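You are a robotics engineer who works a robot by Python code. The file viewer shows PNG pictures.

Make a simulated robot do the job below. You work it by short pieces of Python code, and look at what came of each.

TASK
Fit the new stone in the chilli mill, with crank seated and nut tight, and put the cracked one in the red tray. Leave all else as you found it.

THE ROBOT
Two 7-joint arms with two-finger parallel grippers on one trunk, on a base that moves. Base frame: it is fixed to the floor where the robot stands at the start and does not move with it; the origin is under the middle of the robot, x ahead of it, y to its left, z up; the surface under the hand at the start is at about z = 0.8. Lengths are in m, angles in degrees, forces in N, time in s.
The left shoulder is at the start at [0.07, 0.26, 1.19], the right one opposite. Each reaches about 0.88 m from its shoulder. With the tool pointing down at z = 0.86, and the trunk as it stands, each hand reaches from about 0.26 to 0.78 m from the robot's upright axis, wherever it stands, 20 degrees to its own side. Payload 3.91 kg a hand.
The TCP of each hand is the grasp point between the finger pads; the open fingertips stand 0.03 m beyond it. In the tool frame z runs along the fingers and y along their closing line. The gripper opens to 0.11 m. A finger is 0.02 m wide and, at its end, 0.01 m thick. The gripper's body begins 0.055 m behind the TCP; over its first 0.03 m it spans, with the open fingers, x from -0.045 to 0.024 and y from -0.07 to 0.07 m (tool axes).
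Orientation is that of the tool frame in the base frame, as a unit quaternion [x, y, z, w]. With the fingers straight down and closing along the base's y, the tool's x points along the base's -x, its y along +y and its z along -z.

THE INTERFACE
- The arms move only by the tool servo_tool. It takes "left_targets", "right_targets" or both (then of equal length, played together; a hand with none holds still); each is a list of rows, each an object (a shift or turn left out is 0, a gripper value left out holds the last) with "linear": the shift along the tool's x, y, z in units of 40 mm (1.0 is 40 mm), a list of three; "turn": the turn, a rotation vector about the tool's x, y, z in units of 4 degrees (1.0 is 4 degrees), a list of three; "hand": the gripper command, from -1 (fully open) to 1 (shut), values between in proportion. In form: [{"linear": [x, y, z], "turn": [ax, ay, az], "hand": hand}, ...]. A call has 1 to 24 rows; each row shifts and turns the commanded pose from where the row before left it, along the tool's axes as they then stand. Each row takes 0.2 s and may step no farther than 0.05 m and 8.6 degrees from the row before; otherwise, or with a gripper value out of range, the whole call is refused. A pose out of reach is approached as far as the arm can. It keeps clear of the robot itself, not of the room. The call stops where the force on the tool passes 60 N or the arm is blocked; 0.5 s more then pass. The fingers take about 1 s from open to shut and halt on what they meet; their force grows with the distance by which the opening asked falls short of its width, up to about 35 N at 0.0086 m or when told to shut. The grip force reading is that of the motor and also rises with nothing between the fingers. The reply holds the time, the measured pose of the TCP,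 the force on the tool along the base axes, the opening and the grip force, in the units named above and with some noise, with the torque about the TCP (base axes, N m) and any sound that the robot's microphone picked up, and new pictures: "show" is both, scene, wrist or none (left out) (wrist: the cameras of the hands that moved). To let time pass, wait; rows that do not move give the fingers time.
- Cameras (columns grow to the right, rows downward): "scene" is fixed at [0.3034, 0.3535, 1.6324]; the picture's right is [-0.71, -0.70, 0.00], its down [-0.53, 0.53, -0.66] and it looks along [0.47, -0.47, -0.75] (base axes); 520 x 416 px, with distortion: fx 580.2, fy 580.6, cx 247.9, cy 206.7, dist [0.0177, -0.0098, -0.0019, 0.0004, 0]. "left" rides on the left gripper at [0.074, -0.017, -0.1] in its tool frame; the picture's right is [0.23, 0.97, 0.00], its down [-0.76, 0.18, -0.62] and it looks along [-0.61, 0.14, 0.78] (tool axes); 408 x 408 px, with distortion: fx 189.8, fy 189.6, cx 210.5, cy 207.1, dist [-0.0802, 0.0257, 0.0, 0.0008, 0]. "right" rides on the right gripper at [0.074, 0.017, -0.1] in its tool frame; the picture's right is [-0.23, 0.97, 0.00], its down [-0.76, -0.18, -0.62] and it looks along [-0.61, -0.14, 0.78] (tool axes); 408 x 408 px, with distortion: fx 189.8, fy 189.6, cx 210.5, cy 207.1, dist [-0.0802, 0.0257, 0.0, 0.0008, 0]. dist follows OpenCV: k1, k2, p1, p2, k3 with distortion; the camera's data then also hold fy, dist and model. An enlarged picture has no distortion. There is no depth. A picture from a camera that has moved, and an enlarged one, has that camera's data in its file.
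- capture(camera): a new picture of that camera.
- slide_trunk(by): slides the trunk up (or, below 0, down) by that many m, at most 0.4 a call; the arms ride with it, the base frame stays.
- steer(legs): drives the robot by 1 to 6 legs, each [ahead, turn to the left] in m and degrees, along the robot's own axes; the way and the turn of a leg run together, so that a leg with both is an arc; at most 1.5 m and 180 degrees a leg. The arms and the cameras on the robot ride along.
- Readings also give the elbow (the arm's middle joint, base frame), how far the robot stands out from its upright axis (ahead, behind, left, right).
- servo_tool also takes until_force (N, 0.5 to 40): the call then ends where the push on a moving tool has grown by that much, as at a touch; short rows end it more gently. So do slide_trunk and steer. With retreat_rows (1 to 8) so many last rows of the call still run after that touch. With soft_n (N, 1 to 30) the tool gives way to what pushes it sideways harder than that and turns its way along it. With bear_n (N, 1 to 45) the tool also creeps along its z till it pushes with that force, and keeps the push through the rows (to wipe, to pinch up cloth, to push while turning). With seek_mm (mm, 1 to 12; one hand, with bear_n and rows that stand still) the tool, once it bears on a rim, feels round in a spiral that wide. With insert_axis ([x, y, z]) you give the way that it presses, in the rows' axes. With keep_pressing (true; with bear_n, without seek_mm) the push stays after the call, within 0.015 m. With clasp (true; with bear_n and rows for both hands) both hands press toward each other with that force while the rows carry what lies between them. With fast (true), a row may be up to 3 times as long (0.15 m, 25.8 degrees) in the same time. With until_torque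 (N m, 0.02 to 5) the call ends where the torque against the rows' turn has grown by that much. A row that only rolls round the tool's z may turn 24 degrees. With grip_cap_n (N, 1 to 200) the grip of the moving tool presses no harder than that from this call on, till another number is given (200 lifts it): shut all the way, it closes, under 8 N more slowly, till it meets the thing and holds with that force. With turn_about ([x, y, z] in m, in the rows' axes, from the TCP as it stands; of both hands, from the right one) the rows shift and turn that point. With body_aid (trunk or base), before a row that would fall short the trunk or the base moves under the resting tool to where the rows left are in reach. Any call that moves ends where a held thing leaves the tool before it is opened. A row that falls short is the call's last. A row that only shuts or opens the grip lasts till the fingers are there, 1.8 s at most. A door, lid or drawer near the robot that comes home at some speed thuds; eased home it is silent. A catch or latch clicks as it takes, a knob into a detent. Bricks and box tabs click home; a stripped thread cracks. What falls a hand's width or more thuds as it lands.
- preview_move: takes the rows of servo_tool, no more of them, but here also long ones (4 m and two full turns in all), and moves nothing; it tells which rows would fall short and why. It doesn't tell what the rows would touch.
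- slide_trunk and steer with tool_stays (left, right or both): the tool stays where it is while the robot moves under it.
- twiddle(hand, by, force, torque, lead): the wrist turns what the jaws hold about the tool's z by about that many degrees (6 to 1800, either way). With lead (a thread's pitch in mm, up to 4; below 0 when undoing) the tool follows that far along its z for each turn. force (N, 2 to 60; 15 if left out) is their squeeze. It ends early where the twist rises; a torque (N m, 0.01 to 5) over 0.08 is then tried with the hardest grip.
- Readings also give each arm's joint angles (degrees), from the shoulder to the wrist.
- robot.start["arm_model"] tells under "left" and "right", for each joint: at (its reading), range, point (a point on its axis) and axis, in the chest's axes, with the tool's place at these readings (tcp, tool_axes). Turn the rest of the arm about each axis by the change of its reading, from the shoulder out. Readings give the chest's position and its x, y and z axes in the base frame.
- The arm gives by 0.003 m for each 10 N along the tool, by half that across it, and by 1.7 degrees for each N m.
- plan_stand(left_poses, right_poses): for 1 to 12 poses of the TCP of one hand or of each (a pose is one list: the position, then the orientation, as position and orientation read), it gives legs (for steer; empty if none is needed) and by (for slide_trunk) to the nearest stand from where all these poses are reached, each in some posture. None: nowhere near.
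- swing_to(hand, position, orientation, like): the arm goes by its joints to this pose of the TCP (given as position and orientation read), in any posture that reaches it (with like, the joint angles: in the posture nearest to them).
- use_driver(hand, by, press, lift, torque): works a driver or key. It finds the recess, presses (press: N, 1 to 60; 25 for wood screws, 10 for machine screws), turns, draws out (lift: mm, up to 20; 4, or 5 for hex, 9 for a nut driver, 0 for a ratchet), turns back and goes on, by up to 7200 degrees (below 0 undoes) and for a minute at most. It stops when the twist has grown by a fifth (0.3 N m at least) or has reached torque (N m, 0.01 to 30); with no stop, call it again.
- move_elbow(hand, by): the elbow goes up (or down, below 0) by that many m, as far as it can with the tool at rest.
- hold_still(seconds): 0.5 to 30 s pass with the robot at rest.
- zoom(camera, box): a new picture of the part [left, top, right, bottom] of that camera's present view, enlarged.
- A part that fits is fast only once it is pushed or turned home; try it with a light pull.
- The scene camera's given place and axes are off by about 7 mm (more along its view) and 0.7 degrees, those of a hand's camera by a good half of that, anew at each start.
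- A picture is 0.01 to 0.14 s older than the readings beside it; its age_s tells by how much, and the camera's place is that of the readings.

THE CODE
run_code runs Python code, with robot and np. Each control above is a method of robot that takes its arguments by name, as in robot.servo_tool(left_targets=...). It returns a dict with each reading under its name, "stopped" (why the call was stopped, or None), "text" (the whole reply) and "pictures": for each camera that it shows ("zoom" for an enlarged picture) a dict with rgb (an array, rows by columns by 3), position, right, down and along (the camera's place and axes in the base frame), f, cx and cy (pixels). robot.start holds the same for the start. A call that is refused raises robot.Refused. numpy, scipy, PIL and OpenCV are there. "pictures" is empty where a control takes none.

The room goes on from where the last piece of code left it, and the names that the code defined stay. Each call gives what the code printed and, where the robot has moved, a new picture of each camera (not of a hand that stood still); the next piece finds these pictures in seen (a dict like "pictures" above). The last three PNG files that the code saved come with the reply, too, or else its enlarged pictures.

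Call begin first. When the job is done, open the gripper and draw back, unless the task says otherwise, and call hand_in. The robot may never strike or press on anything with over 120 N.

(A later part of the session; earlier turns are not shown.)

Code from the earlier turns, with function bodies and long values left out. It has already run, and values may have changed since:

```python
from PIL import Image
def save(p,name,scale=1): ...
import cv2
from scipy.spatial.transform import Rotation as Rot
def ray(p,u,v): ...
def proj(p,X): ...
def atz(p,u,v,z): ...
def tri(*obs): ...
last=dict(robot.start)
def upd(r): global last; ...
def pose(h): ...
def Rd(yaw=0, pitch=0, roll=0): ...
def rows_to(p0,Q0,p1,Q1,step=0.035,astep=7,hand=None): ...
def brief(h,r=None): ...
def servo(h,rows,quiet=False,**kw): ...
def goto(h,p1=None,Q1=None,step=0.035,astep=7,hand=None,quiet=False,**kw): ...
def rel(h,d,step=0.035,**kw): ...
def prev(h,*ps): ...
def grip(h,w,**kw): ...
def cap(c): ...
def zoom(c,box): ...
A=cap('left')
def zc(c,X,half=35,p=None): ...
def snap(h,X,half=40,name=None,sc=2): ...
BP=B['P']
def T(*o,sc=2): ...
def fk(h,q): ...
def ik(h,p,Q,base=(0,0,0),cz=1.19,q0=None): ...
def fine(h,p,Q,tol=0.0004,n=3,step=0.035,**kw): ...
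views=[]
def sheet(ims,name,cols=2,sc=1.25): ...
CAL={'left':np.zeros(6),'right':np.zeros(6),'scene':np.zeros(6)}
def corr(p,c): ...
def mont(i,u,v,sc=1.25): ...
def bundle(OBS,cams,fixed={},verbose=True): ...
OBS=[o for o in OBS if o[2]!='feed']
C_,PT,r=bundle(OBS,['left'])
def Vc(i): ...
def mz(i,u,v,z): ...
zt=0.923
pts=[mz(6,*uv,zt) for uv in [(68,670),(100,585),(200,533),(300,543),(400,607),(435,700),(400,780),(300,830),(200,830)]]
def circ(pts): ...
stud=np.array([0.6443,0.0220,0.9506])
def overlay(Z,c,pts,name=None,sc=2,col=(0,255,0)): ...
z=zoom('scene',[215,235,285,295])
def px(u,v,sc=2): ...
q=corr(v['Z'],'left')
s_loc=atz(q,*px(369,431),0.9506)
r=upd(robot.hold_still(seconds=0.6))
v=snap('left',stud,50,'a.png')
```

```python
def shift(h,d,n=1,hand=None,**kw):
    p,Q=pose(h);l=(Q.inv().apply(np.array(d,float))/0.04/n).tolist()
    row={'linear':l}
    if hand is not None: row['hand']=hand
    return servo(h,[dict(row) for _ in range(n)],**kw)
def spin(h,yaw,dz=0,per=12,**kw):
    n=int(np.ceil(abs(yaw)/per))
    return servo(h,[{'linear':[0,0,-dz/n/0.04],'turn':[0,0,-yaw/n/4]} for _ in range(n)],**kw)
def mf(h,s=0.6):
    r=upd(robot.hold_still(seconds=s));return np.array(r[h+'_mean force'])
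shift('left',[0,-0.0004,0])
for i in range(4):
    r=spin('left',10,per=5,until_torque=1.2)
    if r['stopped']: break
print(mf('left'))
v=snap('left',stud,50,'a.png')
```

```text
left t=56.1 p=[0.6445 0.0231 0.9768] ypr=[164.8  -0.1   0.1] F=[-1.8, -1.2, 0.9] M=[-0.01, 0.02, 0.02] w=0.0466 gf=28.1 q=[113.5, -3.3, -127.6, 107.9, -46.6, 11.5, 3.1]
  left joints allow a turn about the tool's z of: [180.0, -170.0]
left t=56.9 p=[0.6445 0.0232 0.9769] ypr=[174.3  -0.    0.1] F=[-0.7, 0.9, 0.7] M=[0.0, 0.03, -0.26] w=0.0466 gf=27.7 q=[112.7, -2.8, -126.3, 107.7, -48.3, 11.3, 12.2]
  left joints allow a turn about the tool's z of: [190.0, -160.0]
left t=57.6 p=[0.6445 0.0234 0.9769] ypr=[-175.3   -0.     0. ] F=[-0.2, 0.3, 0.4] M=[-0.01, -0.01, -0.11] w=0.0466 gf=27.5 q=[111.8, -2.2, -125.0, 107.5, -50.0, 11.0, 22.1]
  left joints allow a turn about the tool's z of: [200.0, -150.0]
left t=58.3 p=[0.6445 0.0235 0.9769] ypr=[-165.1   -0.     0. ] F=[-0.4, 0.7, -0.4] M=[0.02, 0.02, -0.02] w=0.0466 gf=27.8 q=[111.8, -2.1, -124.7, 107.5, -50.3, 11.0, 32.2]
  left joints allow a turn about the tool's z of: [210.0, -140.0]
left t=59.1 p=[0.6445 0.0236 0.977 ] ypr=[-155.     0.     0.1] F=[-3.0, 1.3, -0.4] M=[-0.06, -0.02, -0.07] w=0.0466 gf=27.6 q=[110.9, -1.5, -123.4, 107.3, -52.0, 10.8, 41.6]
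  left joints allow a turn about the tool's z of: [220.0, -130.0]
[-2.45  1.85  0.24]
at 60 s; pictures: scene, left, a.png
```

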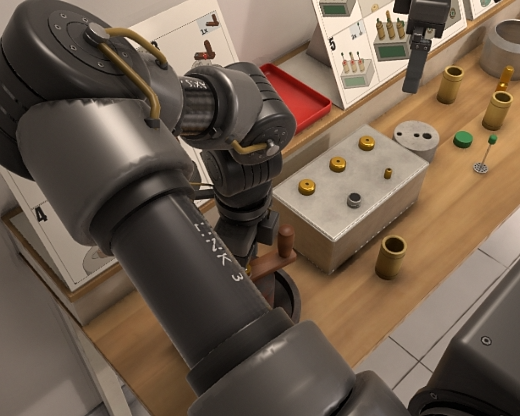

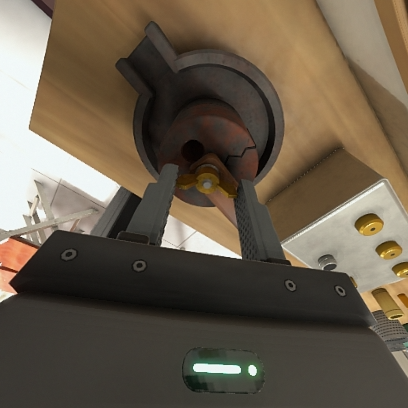

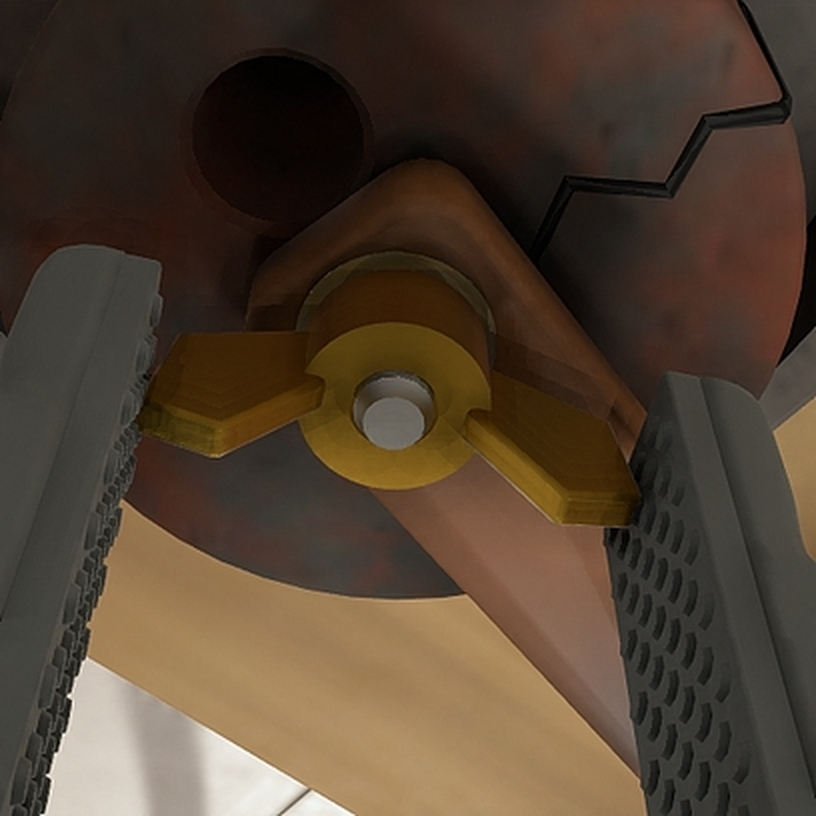

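```python
total=40
r=spin('left',100,dz=0.0004,until_torque=0.6);total+=100;print(mf('left'))
shots=[snap('left',stud,36)]
def stroke_undo(pitch=0.00125):
    global total
    grip('left',0.058,quiet=True)
    spin('left',-180,per=20,quiet=True)
    grip('left',0,grip_cap_n=18,quiet=True)
    f0=mf('left',0.5);w=last['left_grip_width']
    r=spin('left',180,dz=pitch/2,per=15,until_torque=0.6,quiet=True)
    total+=180
    f1=mf('left',0.5)
    print(total,'w',w,last['left_grip_width'],'f0',f0,'f1',f1,'p',pose('left')[0],r['stopped'],[l for l in r['text'].split('\n') if 'sound' in l.lower() or 'heard' in l.lower()])
    return r
for i in range(2):
    stroke_undo();shots.append(snap('left',stud,36))
sheet([s['Z'] for s in shots],'a.png')
```

```text
left t=62.4 p=[0.6437 0.0234 0.9759] ypr=[-55.   -0.1  -0.1] F=[-5.7, 2.9, 2.5] M=[0.09, 0.03, -0.05] w=0.0466 gf=27.5 q=[104.6, 1.7, -113.8, 106.1, -63.9, 8.0, 138.6]
  left joints allow a turn about the tool's z of: [320.0, -30.0]
[-5.22  2.58  2.15]
320 w 0.0467 0.0467 f0 [-2.07 -1.51  0.25] f1 [-5.3   2.02  0.39] p [0.6425 0.0233 0.9787] None []
500 w 0.0467 0.0467 f0 [-2.37 -1.79  0.24] f1 [-3.85  0.    0.34] p [0.644  0.0231 0.9773] None []
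at 82 s; pictures: scene, left, a.png
```

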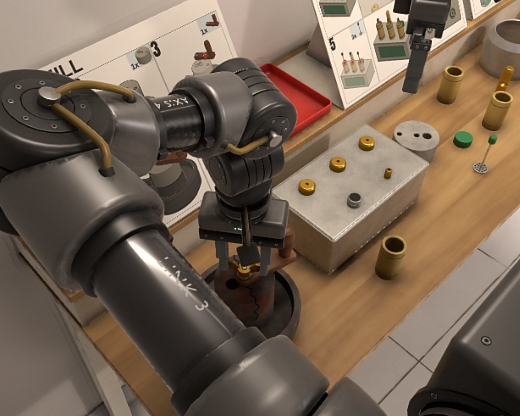

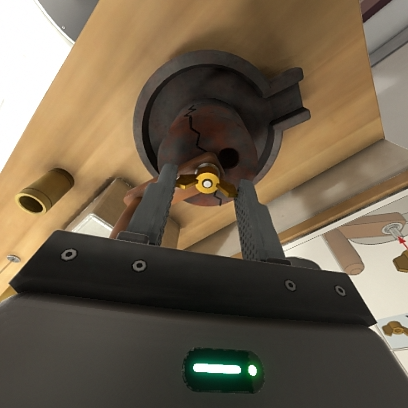

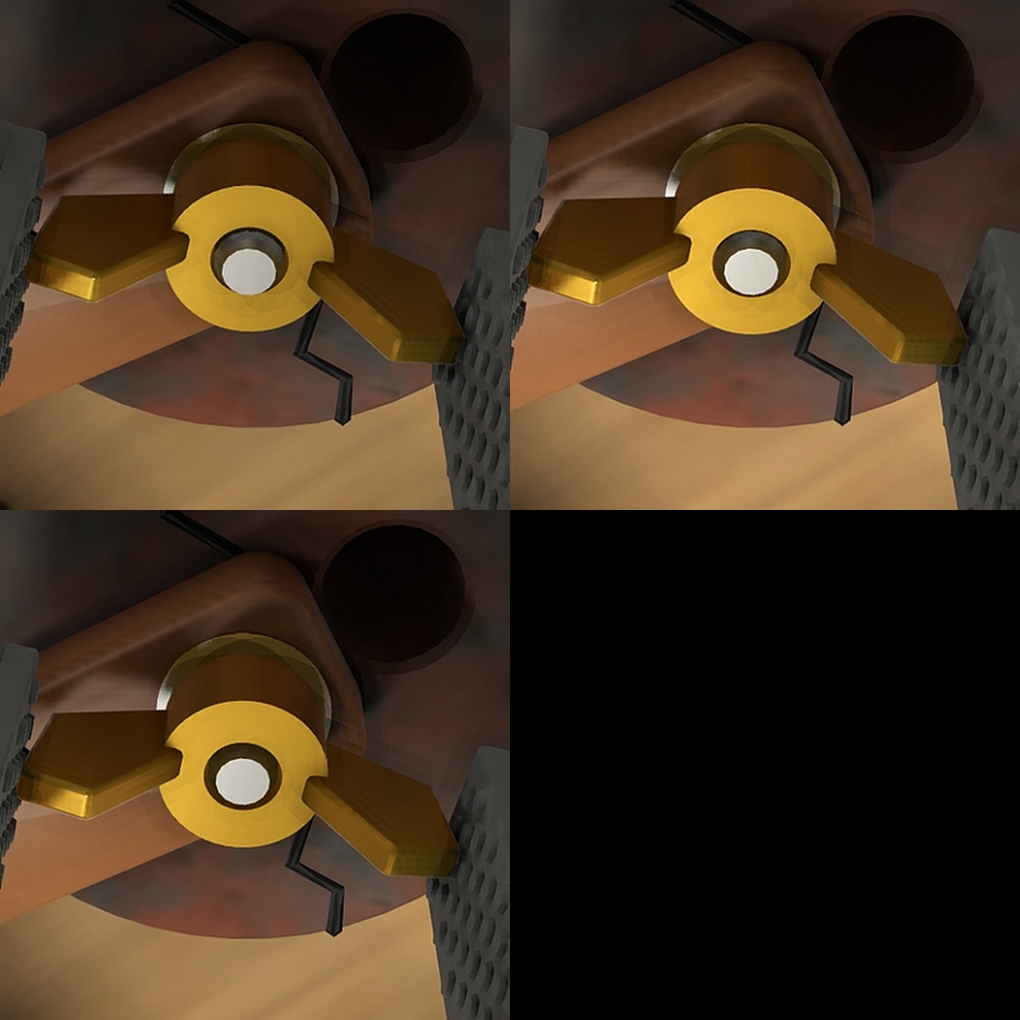

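```python
shift('left',[-0.0004,0,0],quiet=True)
def pulltest(h,d=0.0012):
    f0=mf(h,0.5);shift(h,[0,0,d],quiet=True);f1=mf(h,0.5)
    return f1[2]-f0[2]
shots=[]
for i in range(6):
    r=stroke_undo()
    d=pulltest('left');print('   pull',round(d,2))
    if i%2: shots.append(snap('left',stud,36))
    if d>-1.2 or r['stopped']: print('free?');break
    shift('left',[0,0,-0.0012],quiet=True)
sheet([s['Z'] for s in shots]+[zc('left',stud,36)],'a.png')
```

```text
680 w 0.0468 0.0468 f0 [-2.6  -1.18  0.14] f1 [-3.91  1.27 -0.28] p [0.6442 0.0247 0.9785] None []
   pull -4.33
860 w 0.0469 0.0469 f0 [-1.91 -1.25  0.19] f1 [-1.83  1.88  0.11] p [0.6439 0.0237 0.9809] None []
   pull -2.25
1040 w 0.0466 0.0466 f0 [-1.93 -0.77 -0.01] f1 [-5.52  2.14 -0.51] p [0.6433 0.0244 0.9816] None []
   pull -2.82
1220 w 0.0473 0.0473 f0 [-2.22 -1.26  0.03] f1 [-3.02  1.95  0.46] p [0.6441 0.0242 0.9838] None []
   pull -2.52
1400 w 0.0468 0.0468 f0 [-1.97 -1.38  0.22] f1 [-2.51  2.07  0.69] p [0.6433 0.0238 0.9857] None []
   pull -0.91
free?
at 133 s; pictures: scene, left, a.png
```

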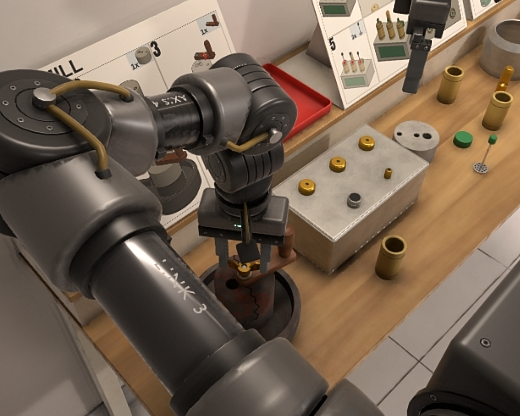

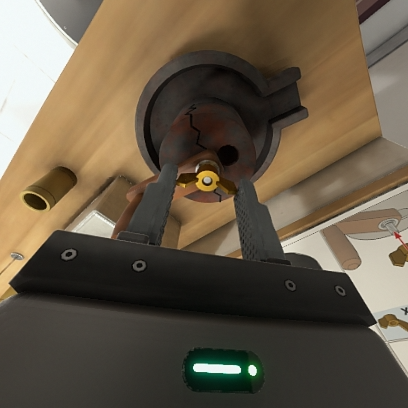

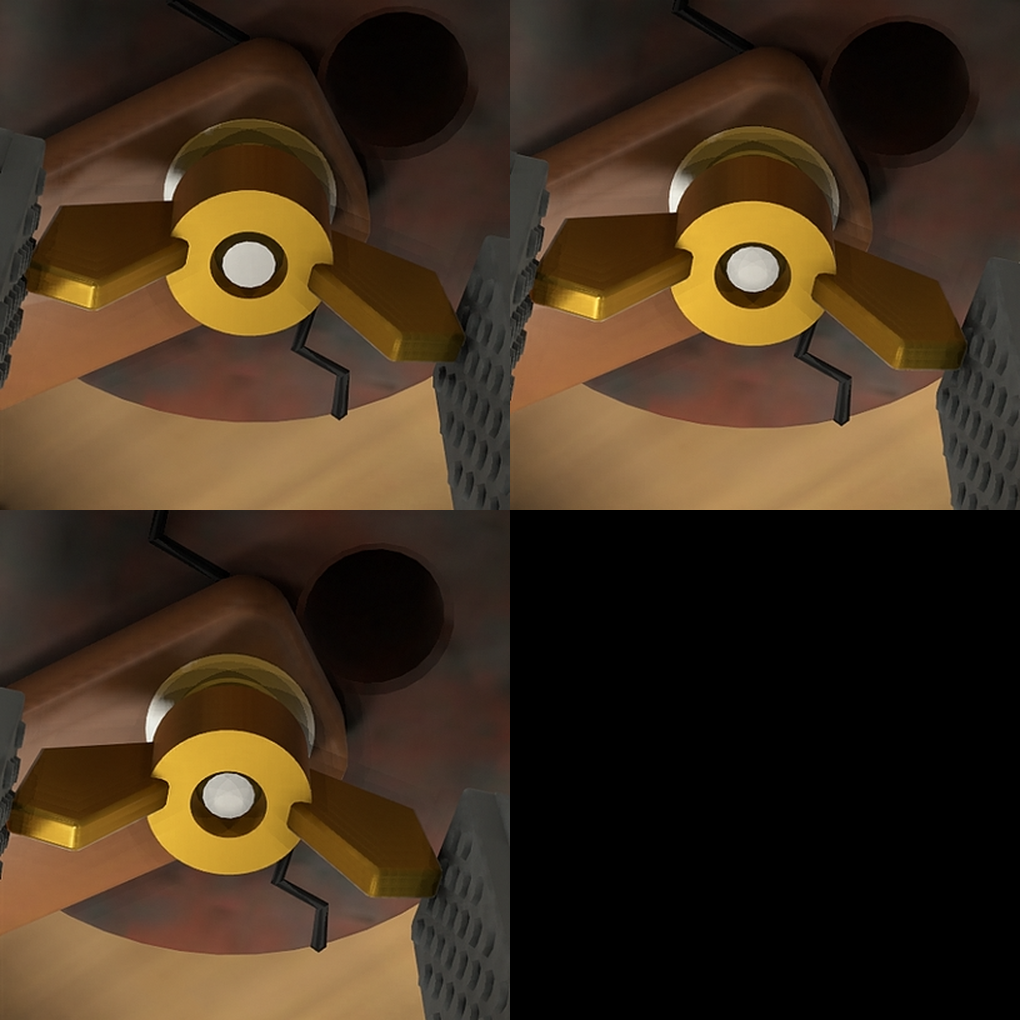

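```python
print(mf('left'))
d=pulltest('left',0.002);print(d);brief('left')
save(zc('left',stud,36),'a.png',1.5)
```

```text
[-4.35  0.61 -2.15]
-4.779999999999999
left t=135.0 p=[0.6434 0.0239 0.9858] ypr=[-54.8  -0.1   0.1] F=[-5.8, 1.2, -7.8] M=[0.05, 0.05, -0.04] w=0.0468 gf=16.9 q=[102.2, 3.2, -108.1, 106.1, -70.1, 7.1, 138.0]
at 135 s; pictures: scene, a.png
```

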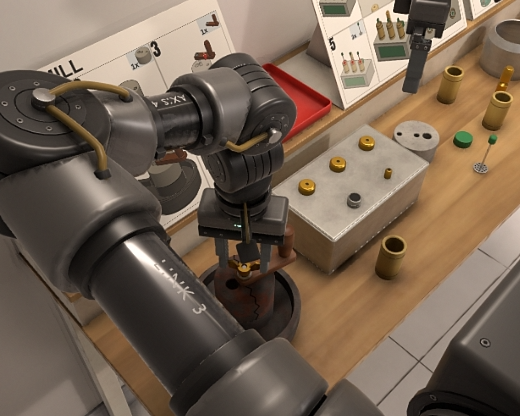

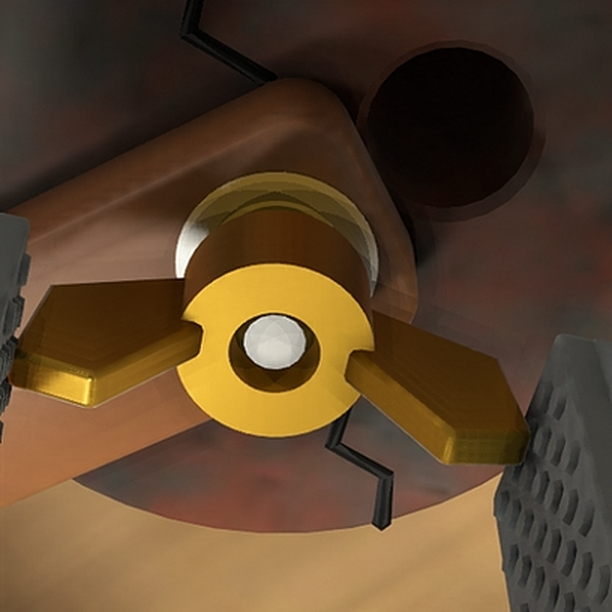

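```python
shift('left',[0,0,-0.003],quiet=True);print(mf('left'))
grip('left',0.058,quiet=True)
spin('left',-90,per=20)
v=snap('left',stud,36,'a.png')
p,Q=pose('left')
shift('left',[0,0,0.972-p[2]],n=3,until_force=4)
r=grip('left',0,grip_cap_n=18);print(mf('left'))
v=snap('left',stud,50,'b.png')
```

```text
[-5.03  1.63  0.34]
left t=139.0 p=[0.6446 0.0234 0.9844] ypr=[-145.     0.     0.1] F=[0.3, 0.4, -0.6] M=[-0.01, -0.03, -0.04] w=0.0579 gf=0.0 q=[107.6, 1.3, -115.9, 107.1, -60.7, 9.6, 49.8]
  left joints allow a turn about the tool's z of: [230.0, -120.0]
left t=140.5 p=[0.6461 0.0224 0.9715] ypr=[-145.    -0.1    0.1] F=[0.0, 0.8, -0.2] M=[-0.01, -0.01, 0.02] w=0.0579 gf=0.0 q=[106.1, 0.8, -116.7, 106.3, -60.5, 8.3, 49.3]
  left joints allow a turn about the tool's z of: [230.0, -120.0]
left t=142.7 p=[0.6462 0.0245 0.9724] ypr=[-145.2   -0.1   -0.2] F=[-2.5, 2.1, 0.3] M=[0.02, -0.01, -0.02] w=0.0182 gf=15.9 q=[106.1, 0.9, -116.7, 106.2, -60.6, 8.6, 49.1]
  left joints allow a turn about the tool's z of: [230.0, -120.0]
[-2.52  2.16  0.05]
at 144 s; pictures: scene, left, a.png, b.png
```

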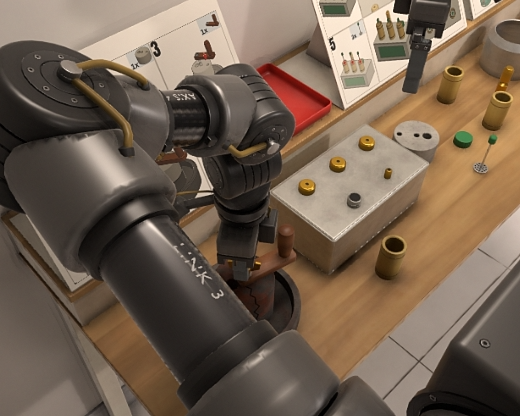

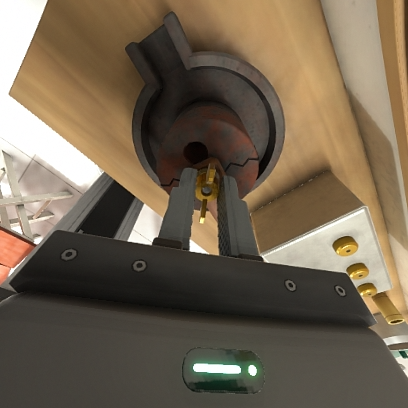

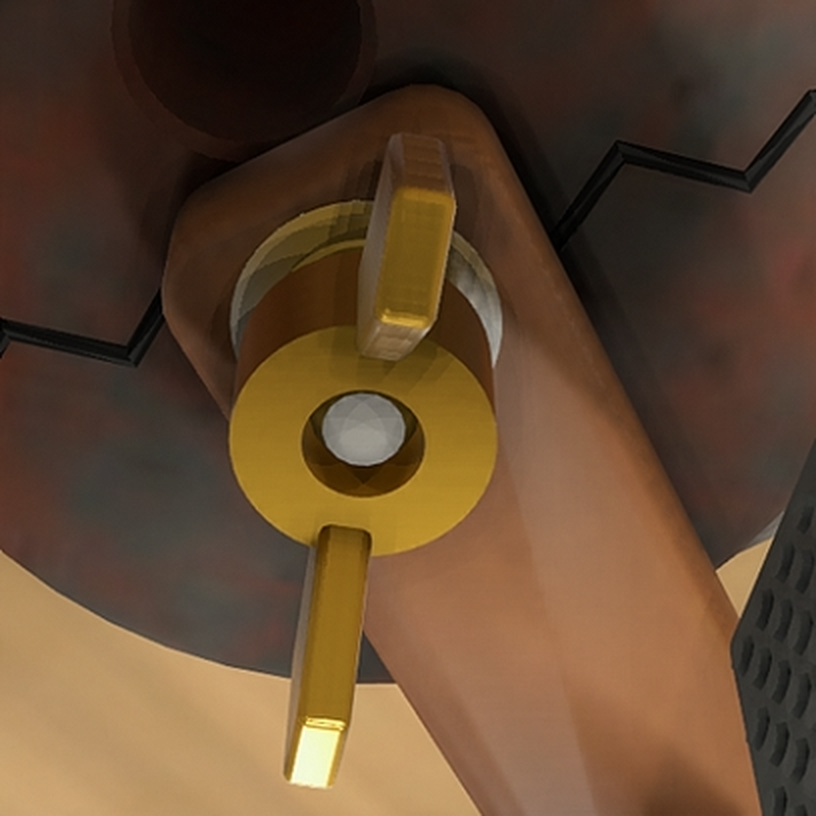

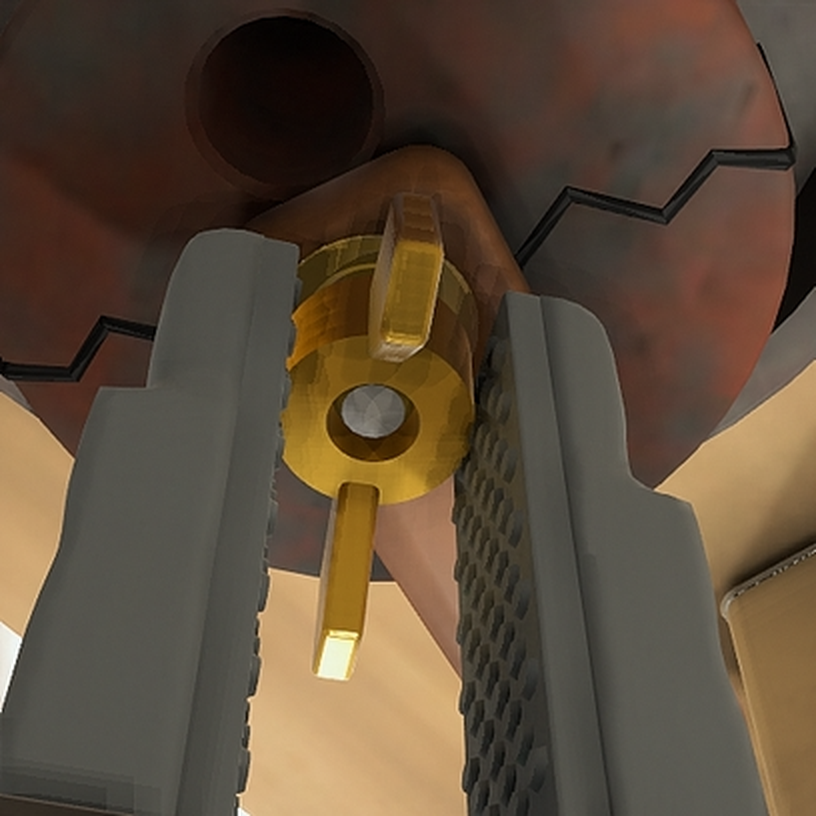

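```python
shift('left',[-0.0004,0.0003,0],quiet=True)
r=spin('left',90,dz=0.0003,until_torque=0.6);total+=90
z0=0.9715;t0=1400
def stroke_undo2(pitch=0.00125):
    global total
    grip('left',0.058,quiet=True)
    zexp=z0+(total-t0)/360*pitch
    p,Q=pose('left')
    spin('left',-180,per=20,dz=float(np.clip(zexp-p[2],-0.004,0.002)),quiet=True)
    grip('left',0,grip_cap_n=18,quiet=True)
    f0=mf('left',0.5);w=last['left_grip_width']
    r=spin('left',180,dz=pitch/2,per=15,until_torque=0.6,quiet=True)
    total+=180
    f1=mf('left',0.5)
    print(total,'w',w,last['left_grip_width'],'f0',f0,'f1',f1,'p',pose('left')[0],r['stopped'])
    return r
def tested():
    d=pulltest('left',0.002);print('   pull',round(d,2))
    if d>-1.5:
        d=pulltest('left',0.002);print('   pull2',round(d,2))
        if d>-1.5: return True
        shift('left',[0,0,-0.004],quiet=True)
    else: shift('left',[0,0,-0.002],quiet=True)
    return False
shots=[];free=tested()
for i in range(6):
    if free: break
    r=stroke_undo2()
    if i%2: shots.append(snap('left',stud,36))
    if r['stopped']: break
    free=tested()
print('free',free)
sheet([s['Z'] for s in shots]+[zc('left',stud,36)],'a.png')
```

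```text
left t=146.2 p=[0.6435 0.0234 0.9718] ypr=[-54.9  -0.1   0.2] F=[-2.2, 2.9, 0.5] M=[0.05, 0.06, -0.01] w=0.0182 gf=16.4 q=[100.7, 3.1, -108.3, 105.9, -70.4, 5.5, 137.8]
  left joints allow a turn about the tool's z of: [320.0, -30.0]
   pull -1.38
   pull2 -0.64
free True
at 149 s; pictures: scene, left, a.png
```

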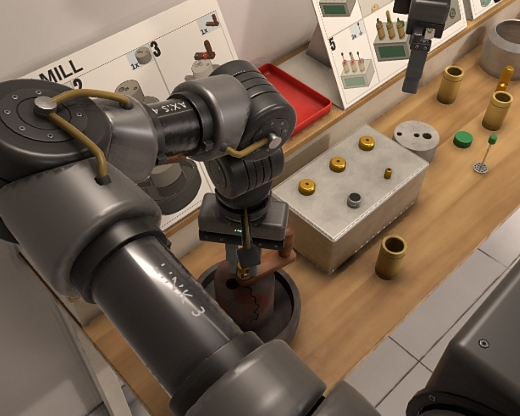

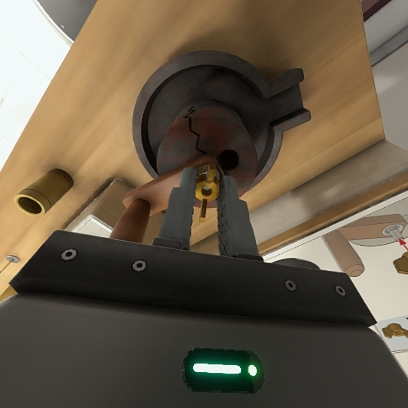

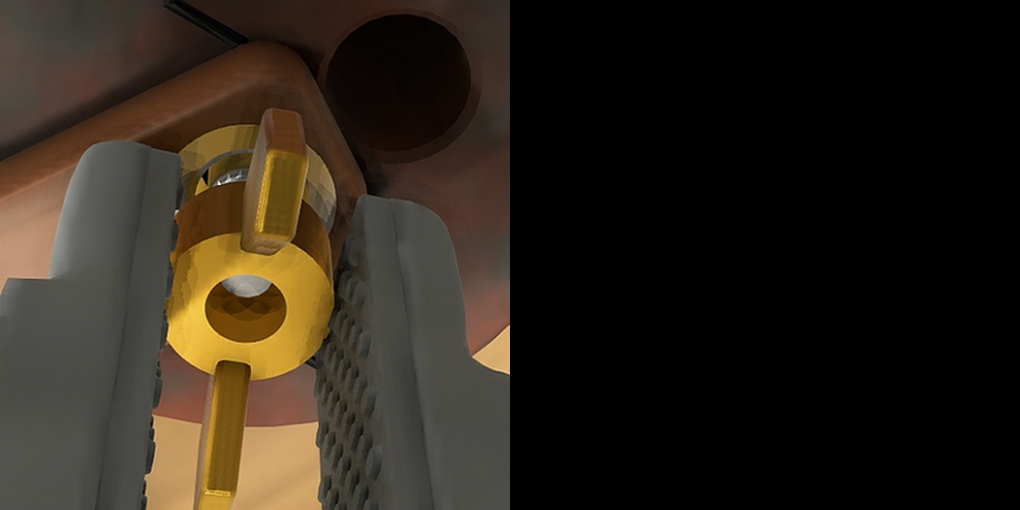

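```python
print(mf('left'));brief('left');nut_off_pose=pose('left')
NB=[160,150,256,246]
nutref0=zoom('left',NB)
shift('left',[0,0,0.012],n=4,until_force=6)
print(mf('left'))
nutref1=zoom('left',NB);nutpose1=pose('left')
shift('left',[0,0,0.02],n=2,until_force=6)
print(mf('left'))
nutref2=zoom('left',[160,130,256,226]);nutpose2=pose('left')
sheet([nutref0,nutref1,nutref2],'a.png')
```

```text
[-1.48  2.59 -1.82]
left t=149.9 p=[0.6437 0.0244 0.9763] ypr=[-54.9  -0.1   0.2] F=[-1.8, 3.1, -1.7] M=[0.09, 0.08, 0.0] w=0.0182 gf=16.1 q=[101.0, 3.1, -108.0, 106.0, -70.6, 5.8, 137.9]
left t=151.2 p=[0.6452 0.0218 0.9882] ypr=[-54.9   0.    0.2] F=[-0.4, 0.5, 0.6] M=[-0.02, -0.01, -0.01] w=0.0182 gf=16.3 q=[102.2, 3.3, -107.0, 106.3, -71.1, 7.0, 137.9]
  left joints allow a turn about the tool's z of: [320.0, -30.0]
[-0.02 -0.39 -0.19]
left t=153.1 p=[0.6449 0.0234 1.0092] ypr=[-54.9  -0.    0.3] F=[0.8, 0.2, 0.3] M=[0.0, -0.03, -0.04] w=0.0182 gf=16.5 q=[106.4, 3.1, -108.8, 107.2, -68.4, 10.3, 138.9]
  left joints allow a turn about the tool's z of: [320.0, -30.0]
[-0.35 -0.25 -0.5 ]
at 154 s; pictures: scene, left, a.png
```

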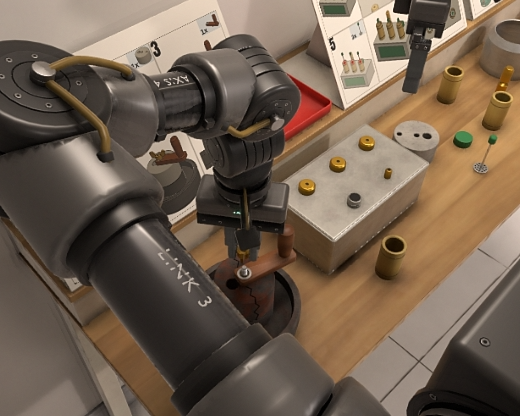

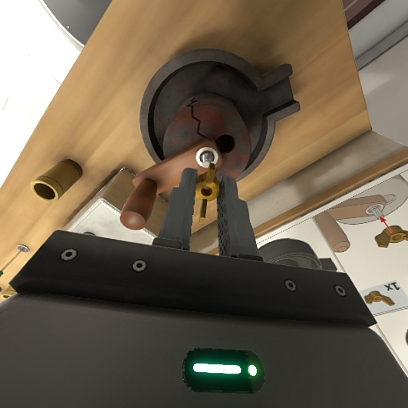

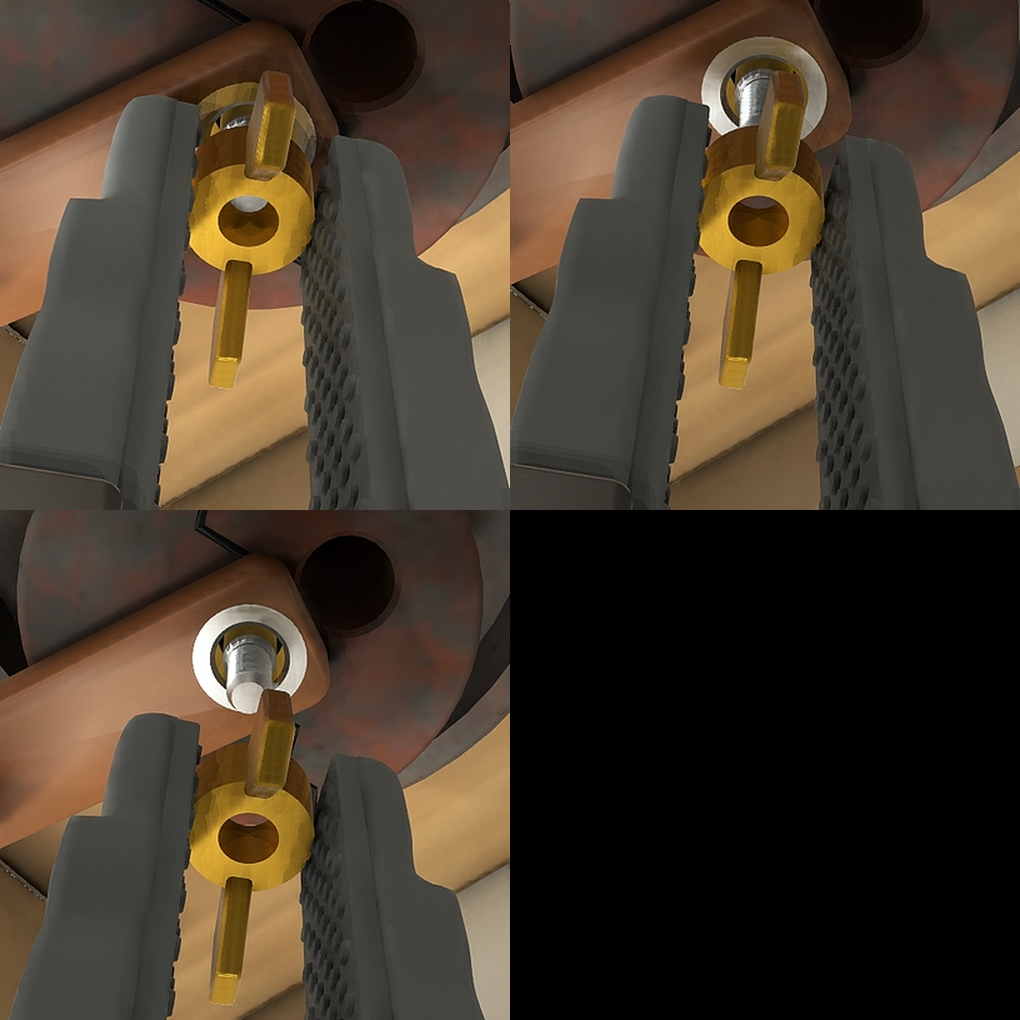

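```python
goto('left',[0.6445,0.023,1.04],Rd(-55),quiet=True)
goto('left',[0.55,0.14,1.03],Rd(-55),quiet=True)
goto('left',[0.55,0.14,0.86],Rd(-55),step=0.025)
r=shift('left',[0,0,-0.045],n=18,until_force=2.5)
print(mf('left'));nut_park=pose('left');print(nut_park[0])
save(zoom('left',NB),'a.png',1.5)
```

```text
left t=158.0 p=[0.5454 0.1405 0.8593] ypr=[-54.9  -0.   -0.2] F=[-0.2, -0.1, -1.0] M=[-0.01, -0.03, 0.03] w=0.0182 gf=15.8 q=[86.1, 16.3, -119.0, 126.7, -67.2, -20.4, 142.7]
  left joints allow a turn about the tool's z of: [310.0, -30.0]
left t=161.1 p=[0.5475 0.1418 0.8323] ypr=[-55.   -0.2  -0.2] F=[-0.2, 0.7, -0.2] M=[0.01, -0.03, -0.04] w=0.0182 gf=16.0 q=[82.8, 16.4, -120.9, 122.9, -65.0, -23.1, 138.7]
  STOP: stopped in row 13 (left hand): the force on the tool changed by as much as was asked; the commanded pose now lies on the row's line, as far along as the tool got
  left joints allow a turn about the tool's z of: [310.0, -30.0] | stopped in row 13 (left hand): the force on the tool changed by as much as was asked; the commanded pose now lies on the row's line, as far along as the tool got
[-0.19 -0.11  0.19]
[0.5475 0.1418 0.8323]
at 162 s; pictures: scene, left, a.png
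```

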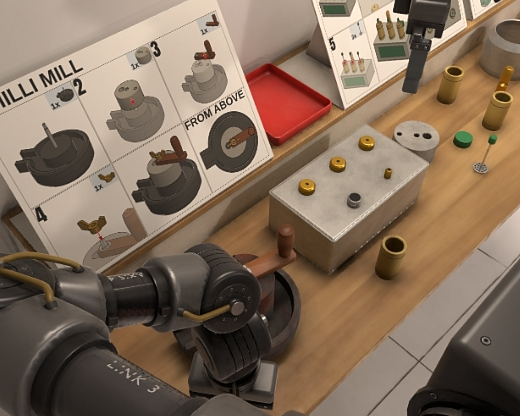

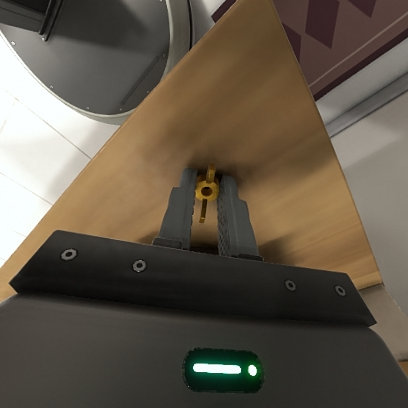

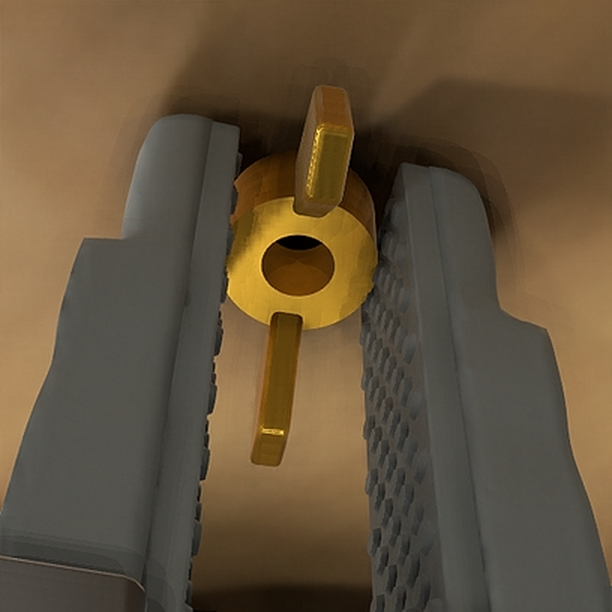

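```python
shift('left',[0,0,-0.0008],quiet=True);print(mf('left'))
grip('left',0.04)
a=zoom('left',NB);nut_park=pose('left')
shift('left',[0,0,0.04],n=3,quiet=True)
b=zoom('left',[160,110,256,206]);nutpark_view=b
goto('left',[0.55,0.14,1.05],Rd(-55))
sheet([a,b],'a.png')
```

```text
[-0.42  0.01  0.66]
left t=163.3 p=[0.5473 0.1411 0.8306] ypr=[-55.2  -0.2  -0.1] F=[0.1, 0.9, 0.5] M=[0.04, -0.02, -0.02] w=0.0403 gf=0.1 q=[82.6, 16.4, -121.0, 122.7, -64.9, -23.2, 138.5]
  left joints allow a turn about the tool's z of: [310.0, -30.0]
left t=165.9 p=[0.5473 0.1385 1.0508] ypr=[-55.    0.3   0. ] F=[0.2, 0.7, 0.7] M=[-0.05, -0.04, 0.04] w=0.0403 gf=0.1 q=[113.8, 19.4, -105.1, 141.3, -68.3, 8.5, 156.0]
  left joints allow a turn about the tool's z of: [330.0, -10.0]
at 166 s; pictures: scene, left, a.png
```

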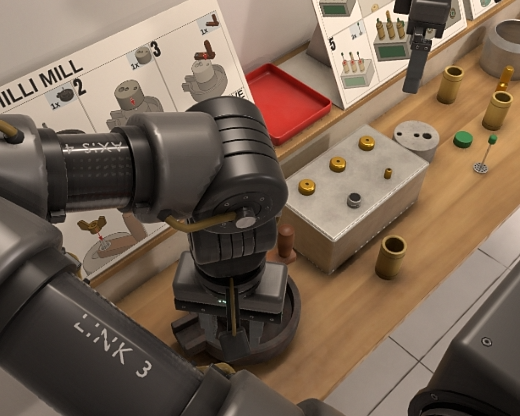

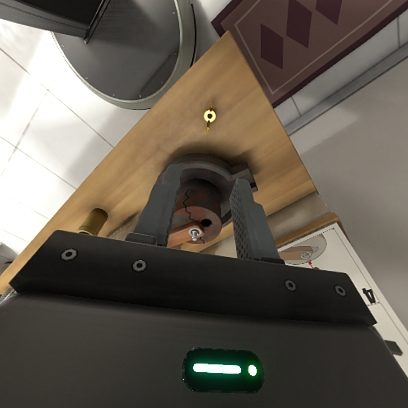

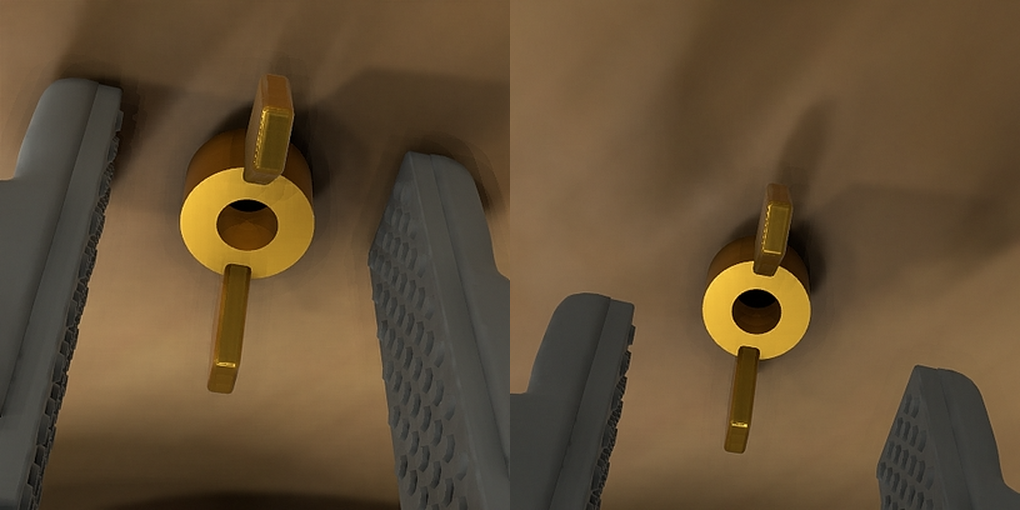

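```python
cdir=np.radians(-103.6);cd=np.array([np.cos(cdir),np.sin(cdir),0])
stud=np.array([0.6443,0.0225,0.9506])
gp=stud+cd*0.034
grip('left',0.055,quiet=True)
goto('left',[gp[0],gp[1],1.05],Rd(-103.6),quiet=True)
goto('left',[gp[0],gp[1],1.0],Rd(-103.6),step=0.02)
v=snap('left',[gp[0],gp[1]+0.01,0.936],62);crank_v0=v
overlay(v['Z'],'left',[stud,[stud[0],stud[1],0.937],[gp[0],gp[1],0.936]],'a.png')
```

```text
left t=169.5 p=[ 0.6362 -0.0134  0.9995] ypr=[-103.6    0.1    0.3] F=[-0.4, 0.4, 1.2] M=[0.02, 0.01, 0.0] w=0.0551 gf=0.1 q=[105.9, -2.5, -109.7, 103.9, -66.4, 10.4, 92.8]
  left joints allow a turn about the tool's z of: [270.0, -80.0]
at 170 s; pictures: scene, left, a.png
```

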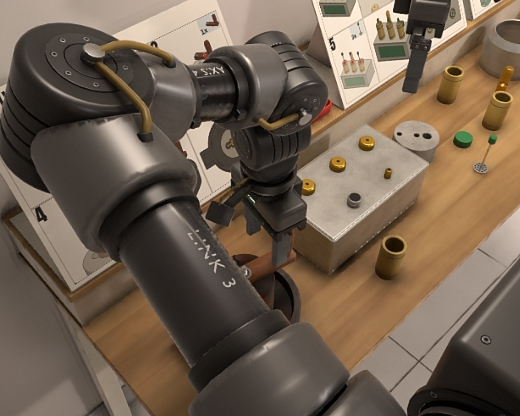

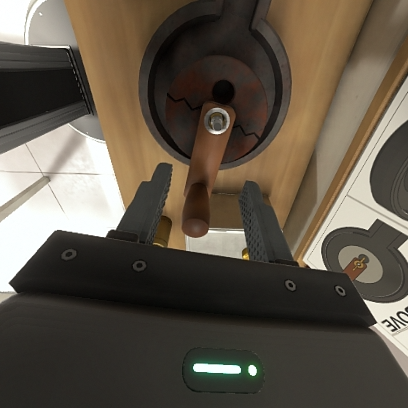

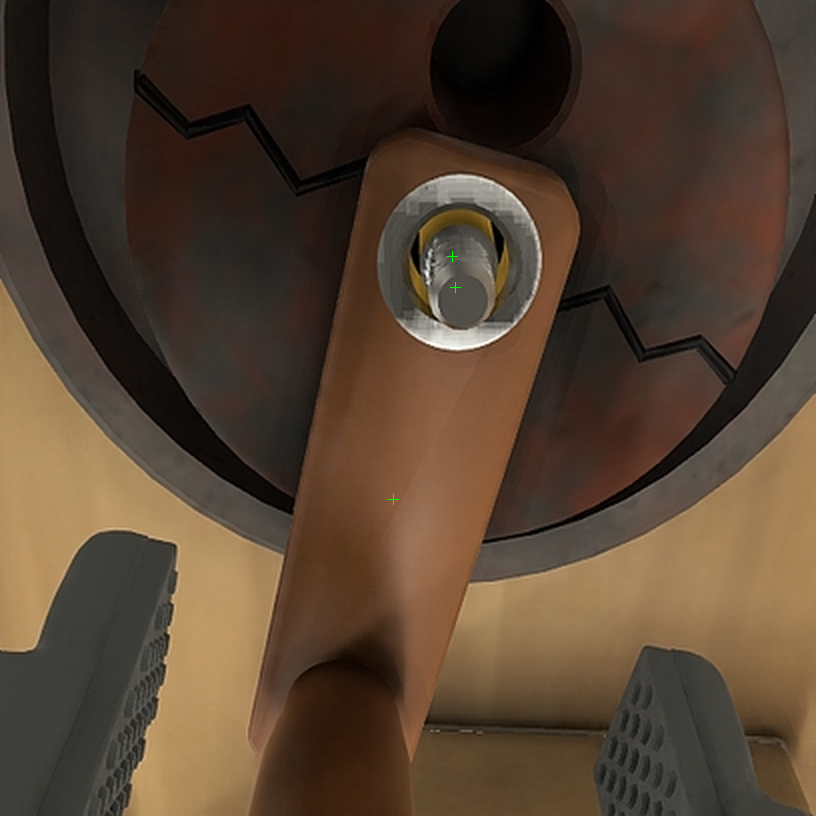

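```python
q=corr(crank_v0['Z'],'left');p0,Q0=crank_v0['pose']
s_loc=atz(q,*px(463,303),0.9506);print('stud',s_loc)
print('washer',circ([atz(q,*px(*uv),0.937) for uv in [(378,262),(543,262),(460,174),(460,351)]]))
eL=[atz(q,*px(*uv),0.934) for uv in [(358,190),(250,725)]];eR=[atz(q,*px(*uv),0.934) for uv in [(577,245),(413,755)]]
print(eL,eR)
for e in (eL,eR): d=e[1]-e[0];print(np.degrees(np.arctan2(d[1],d[0])))
print('width',np.cross(cd,eR[0]-eL[0])[2],np.cross(cd,eR[1]-eL[1])[2])
mid=(eL[0]+eL[1]+eR[0]+eR[1])/4
g=mid+cd*(0.034-(mid-s_loc)@cd);print(g,p0)
```

```text
stud [0.6452 0.0207 0.9506]
washer (array([0.6454, 0.0213]), np.float64(0.010535012494480364), array([-0., -0.,  0.,  0.]))
[array([0.6325, 0.0295, 0.934 ]), array([ 0.6119, -0.0515,  0.934 ])] [array([0.6604, 0.0231, 0.934 ]), array([ 0.6391, -0.0578,  0.934 ])]
-104.26567737374869
-104.72434219205566
width 0.028658941862360583 0.027989151918954243
[ 0.6364 -0.0122  0.934 ] [ 0.6362 -0.0137  0.9997]
at 170 s; pictures: none, as the robot has not moved
```

```python
def move_rel(h,d,yaw=0,n=1,**kw):
    p,Q=pose(h);rows=rows_to(p,Q,p+np.array(d,float),Rot.from_euler('z',yaw,degrees=True)*Q,step=max(1e-6,np.linalg.norm(d)/n*1.0001))
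    return servo(h,rows,**kw)
move_rel('left',[g[0]-p0[0],g[1]-p0[1],0],yaw=-0.7,quiet=True)
shift('left',[0,0,0.9555-0.9997],n=8,until_force=4)
grip('left',0,grip_cap_n=30);print(mf('left'))
crank_pose=pose('left')
CB=[165,95,265,195]
crank_ref=zoom('left',CB);save(crank_ref,'a.png',2)
```

```text
left t=172.7 p=[ 0.6344 -0.0116  0.9579] ypr=[-104.4    0.3    0.2] F=[-0.1, 0.2, 0.1] M=[-0.01, 0.03, 0.0] w=0.0551 gf=0.0 q=[101.9, -3.4, -113.6, 102.7, -63.6, 6.2, 91.3]
  left joints allow a turn about the tool's z of: [270.0, -80.0]
left t=174.0 p=[ 0.6345 -0.0116  0.9584] ypr=[-104.4    0.3    0.2] F=[-0.5, 0.0, 1.0] M=[0.0, 0.02, -0.03] w=0.0272 gf=27.1 q=[101.9, -3.4, -113.5, 102.6, -63.7, 6.4, 91.3]
  left joints allow a turn about the tool's z of: [270.0, -80.0]
[0.03 0.37 0.37]
at 175 s; pictures: scene, left, a.png
```

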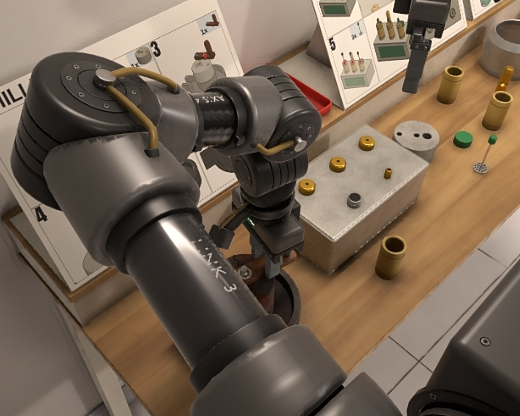

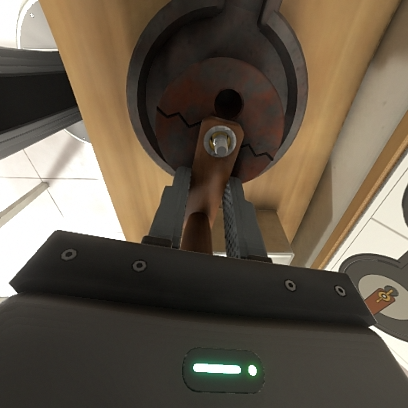

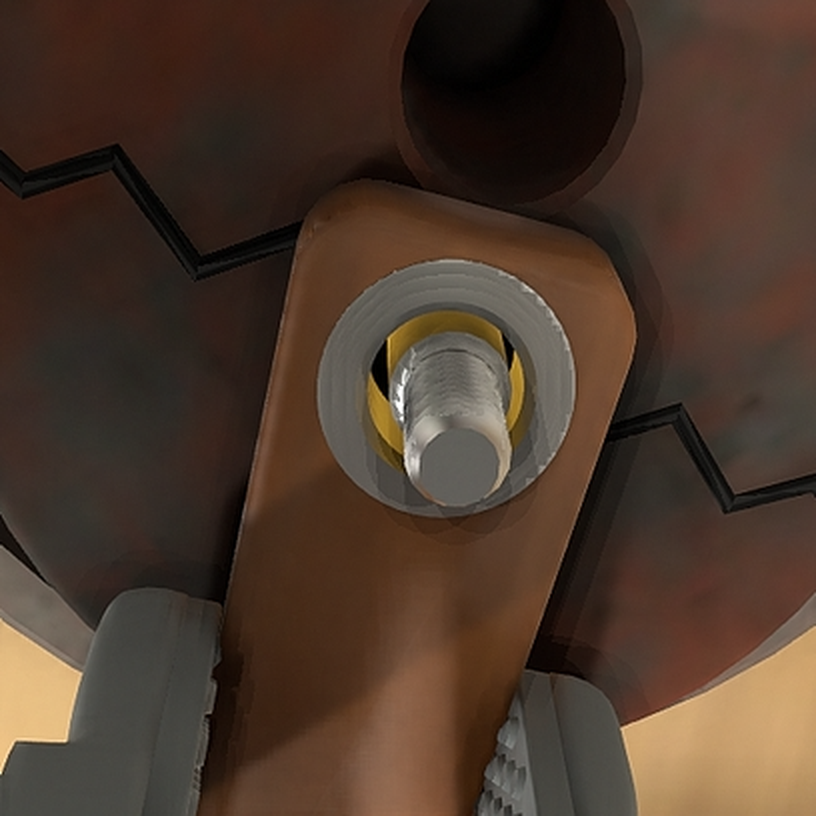

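```python
grip('left',0.036,quiet=True)
shift('left',[0,0,-0.003],n=2,until_force=3)
grip('left',0,grip_cap_n=35);print(mf('left'))
crank_pose=pose('left');crank_ref=zoom('left',CB)
r=shift('left',[0,0,0.016],n=8,until_force=8);print(mf('left'))
c1=zoom('left',CB)
if not r['stopped']:
    r=shift('left',[0,0,0.024],n=8,until_force=8);print(mf('left'))
c2=zoom('left',CB);crank_up=pose('left')
sheet([crank_ref,c1,c2],'a.png')
```

```text
left t=176.1 p=[ 0.6366 -0.0106  0.9548] ypr=[-104.2    0.1    0.1] F=[-0.2, 0.4, 0.2] M=[0.0, 0.02, 0.02] w=0.0361 gf=0.1 q=[101.6, -3.4, -113.8, 102.2, -63.6, 6.2, 90.9]
  left joints allow a turn about the tool's z of: [270.0, -80.0]
left t=176.6 p=[ 0.6361 -0.0101  0.9548] ypr=[-104.2   -0.     0. ] F=[-0.7, -0.2, 0.6] M=[-0.01, -0.02, -0.02] w=0.027 gf=34.9 q=[101.6, -3.4, -113.8, 102.4, -63.6, 6.1, 91.0]
  left joints allow a turn about the tool's z of: [270.0, -80.0]
[ 0.26 -0.8   0.41]
left t=179.1 p=[ 0.6367 -0.0101  0.9706] ypr=[-104.4    0.1    0.2] F=[1.1, -0.1, -1.1] M=[0.03, -0.02, -0.02] w=0.0271 gf=35.1 q=[103.1, -3.0, -112.5, 103.3, -64.5, 7.4, 91.6]
  left joints allow a turn about the tool's z of: [270.0, -80.0]
[-0.11 -0.32 -0.44]
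left t=181.7 p=[ 0.6377 -0.0108  0.9947] ypr=[-104.4    0.     0.3] F=[-0.8, 0.3, -0.7] M=[-0.01, 0.06, -0.02] w=0.0271 gf=35.3 q=[105.7, -2.2, -110.4, 104.0, -65.8, 10.1, 91.8]
  left joints allow a turn about the tool's z of: [270.0, -80.0]
[-0.17 -0.1  -0.83]
at 182 s; pictures: scene, left, a.png
```

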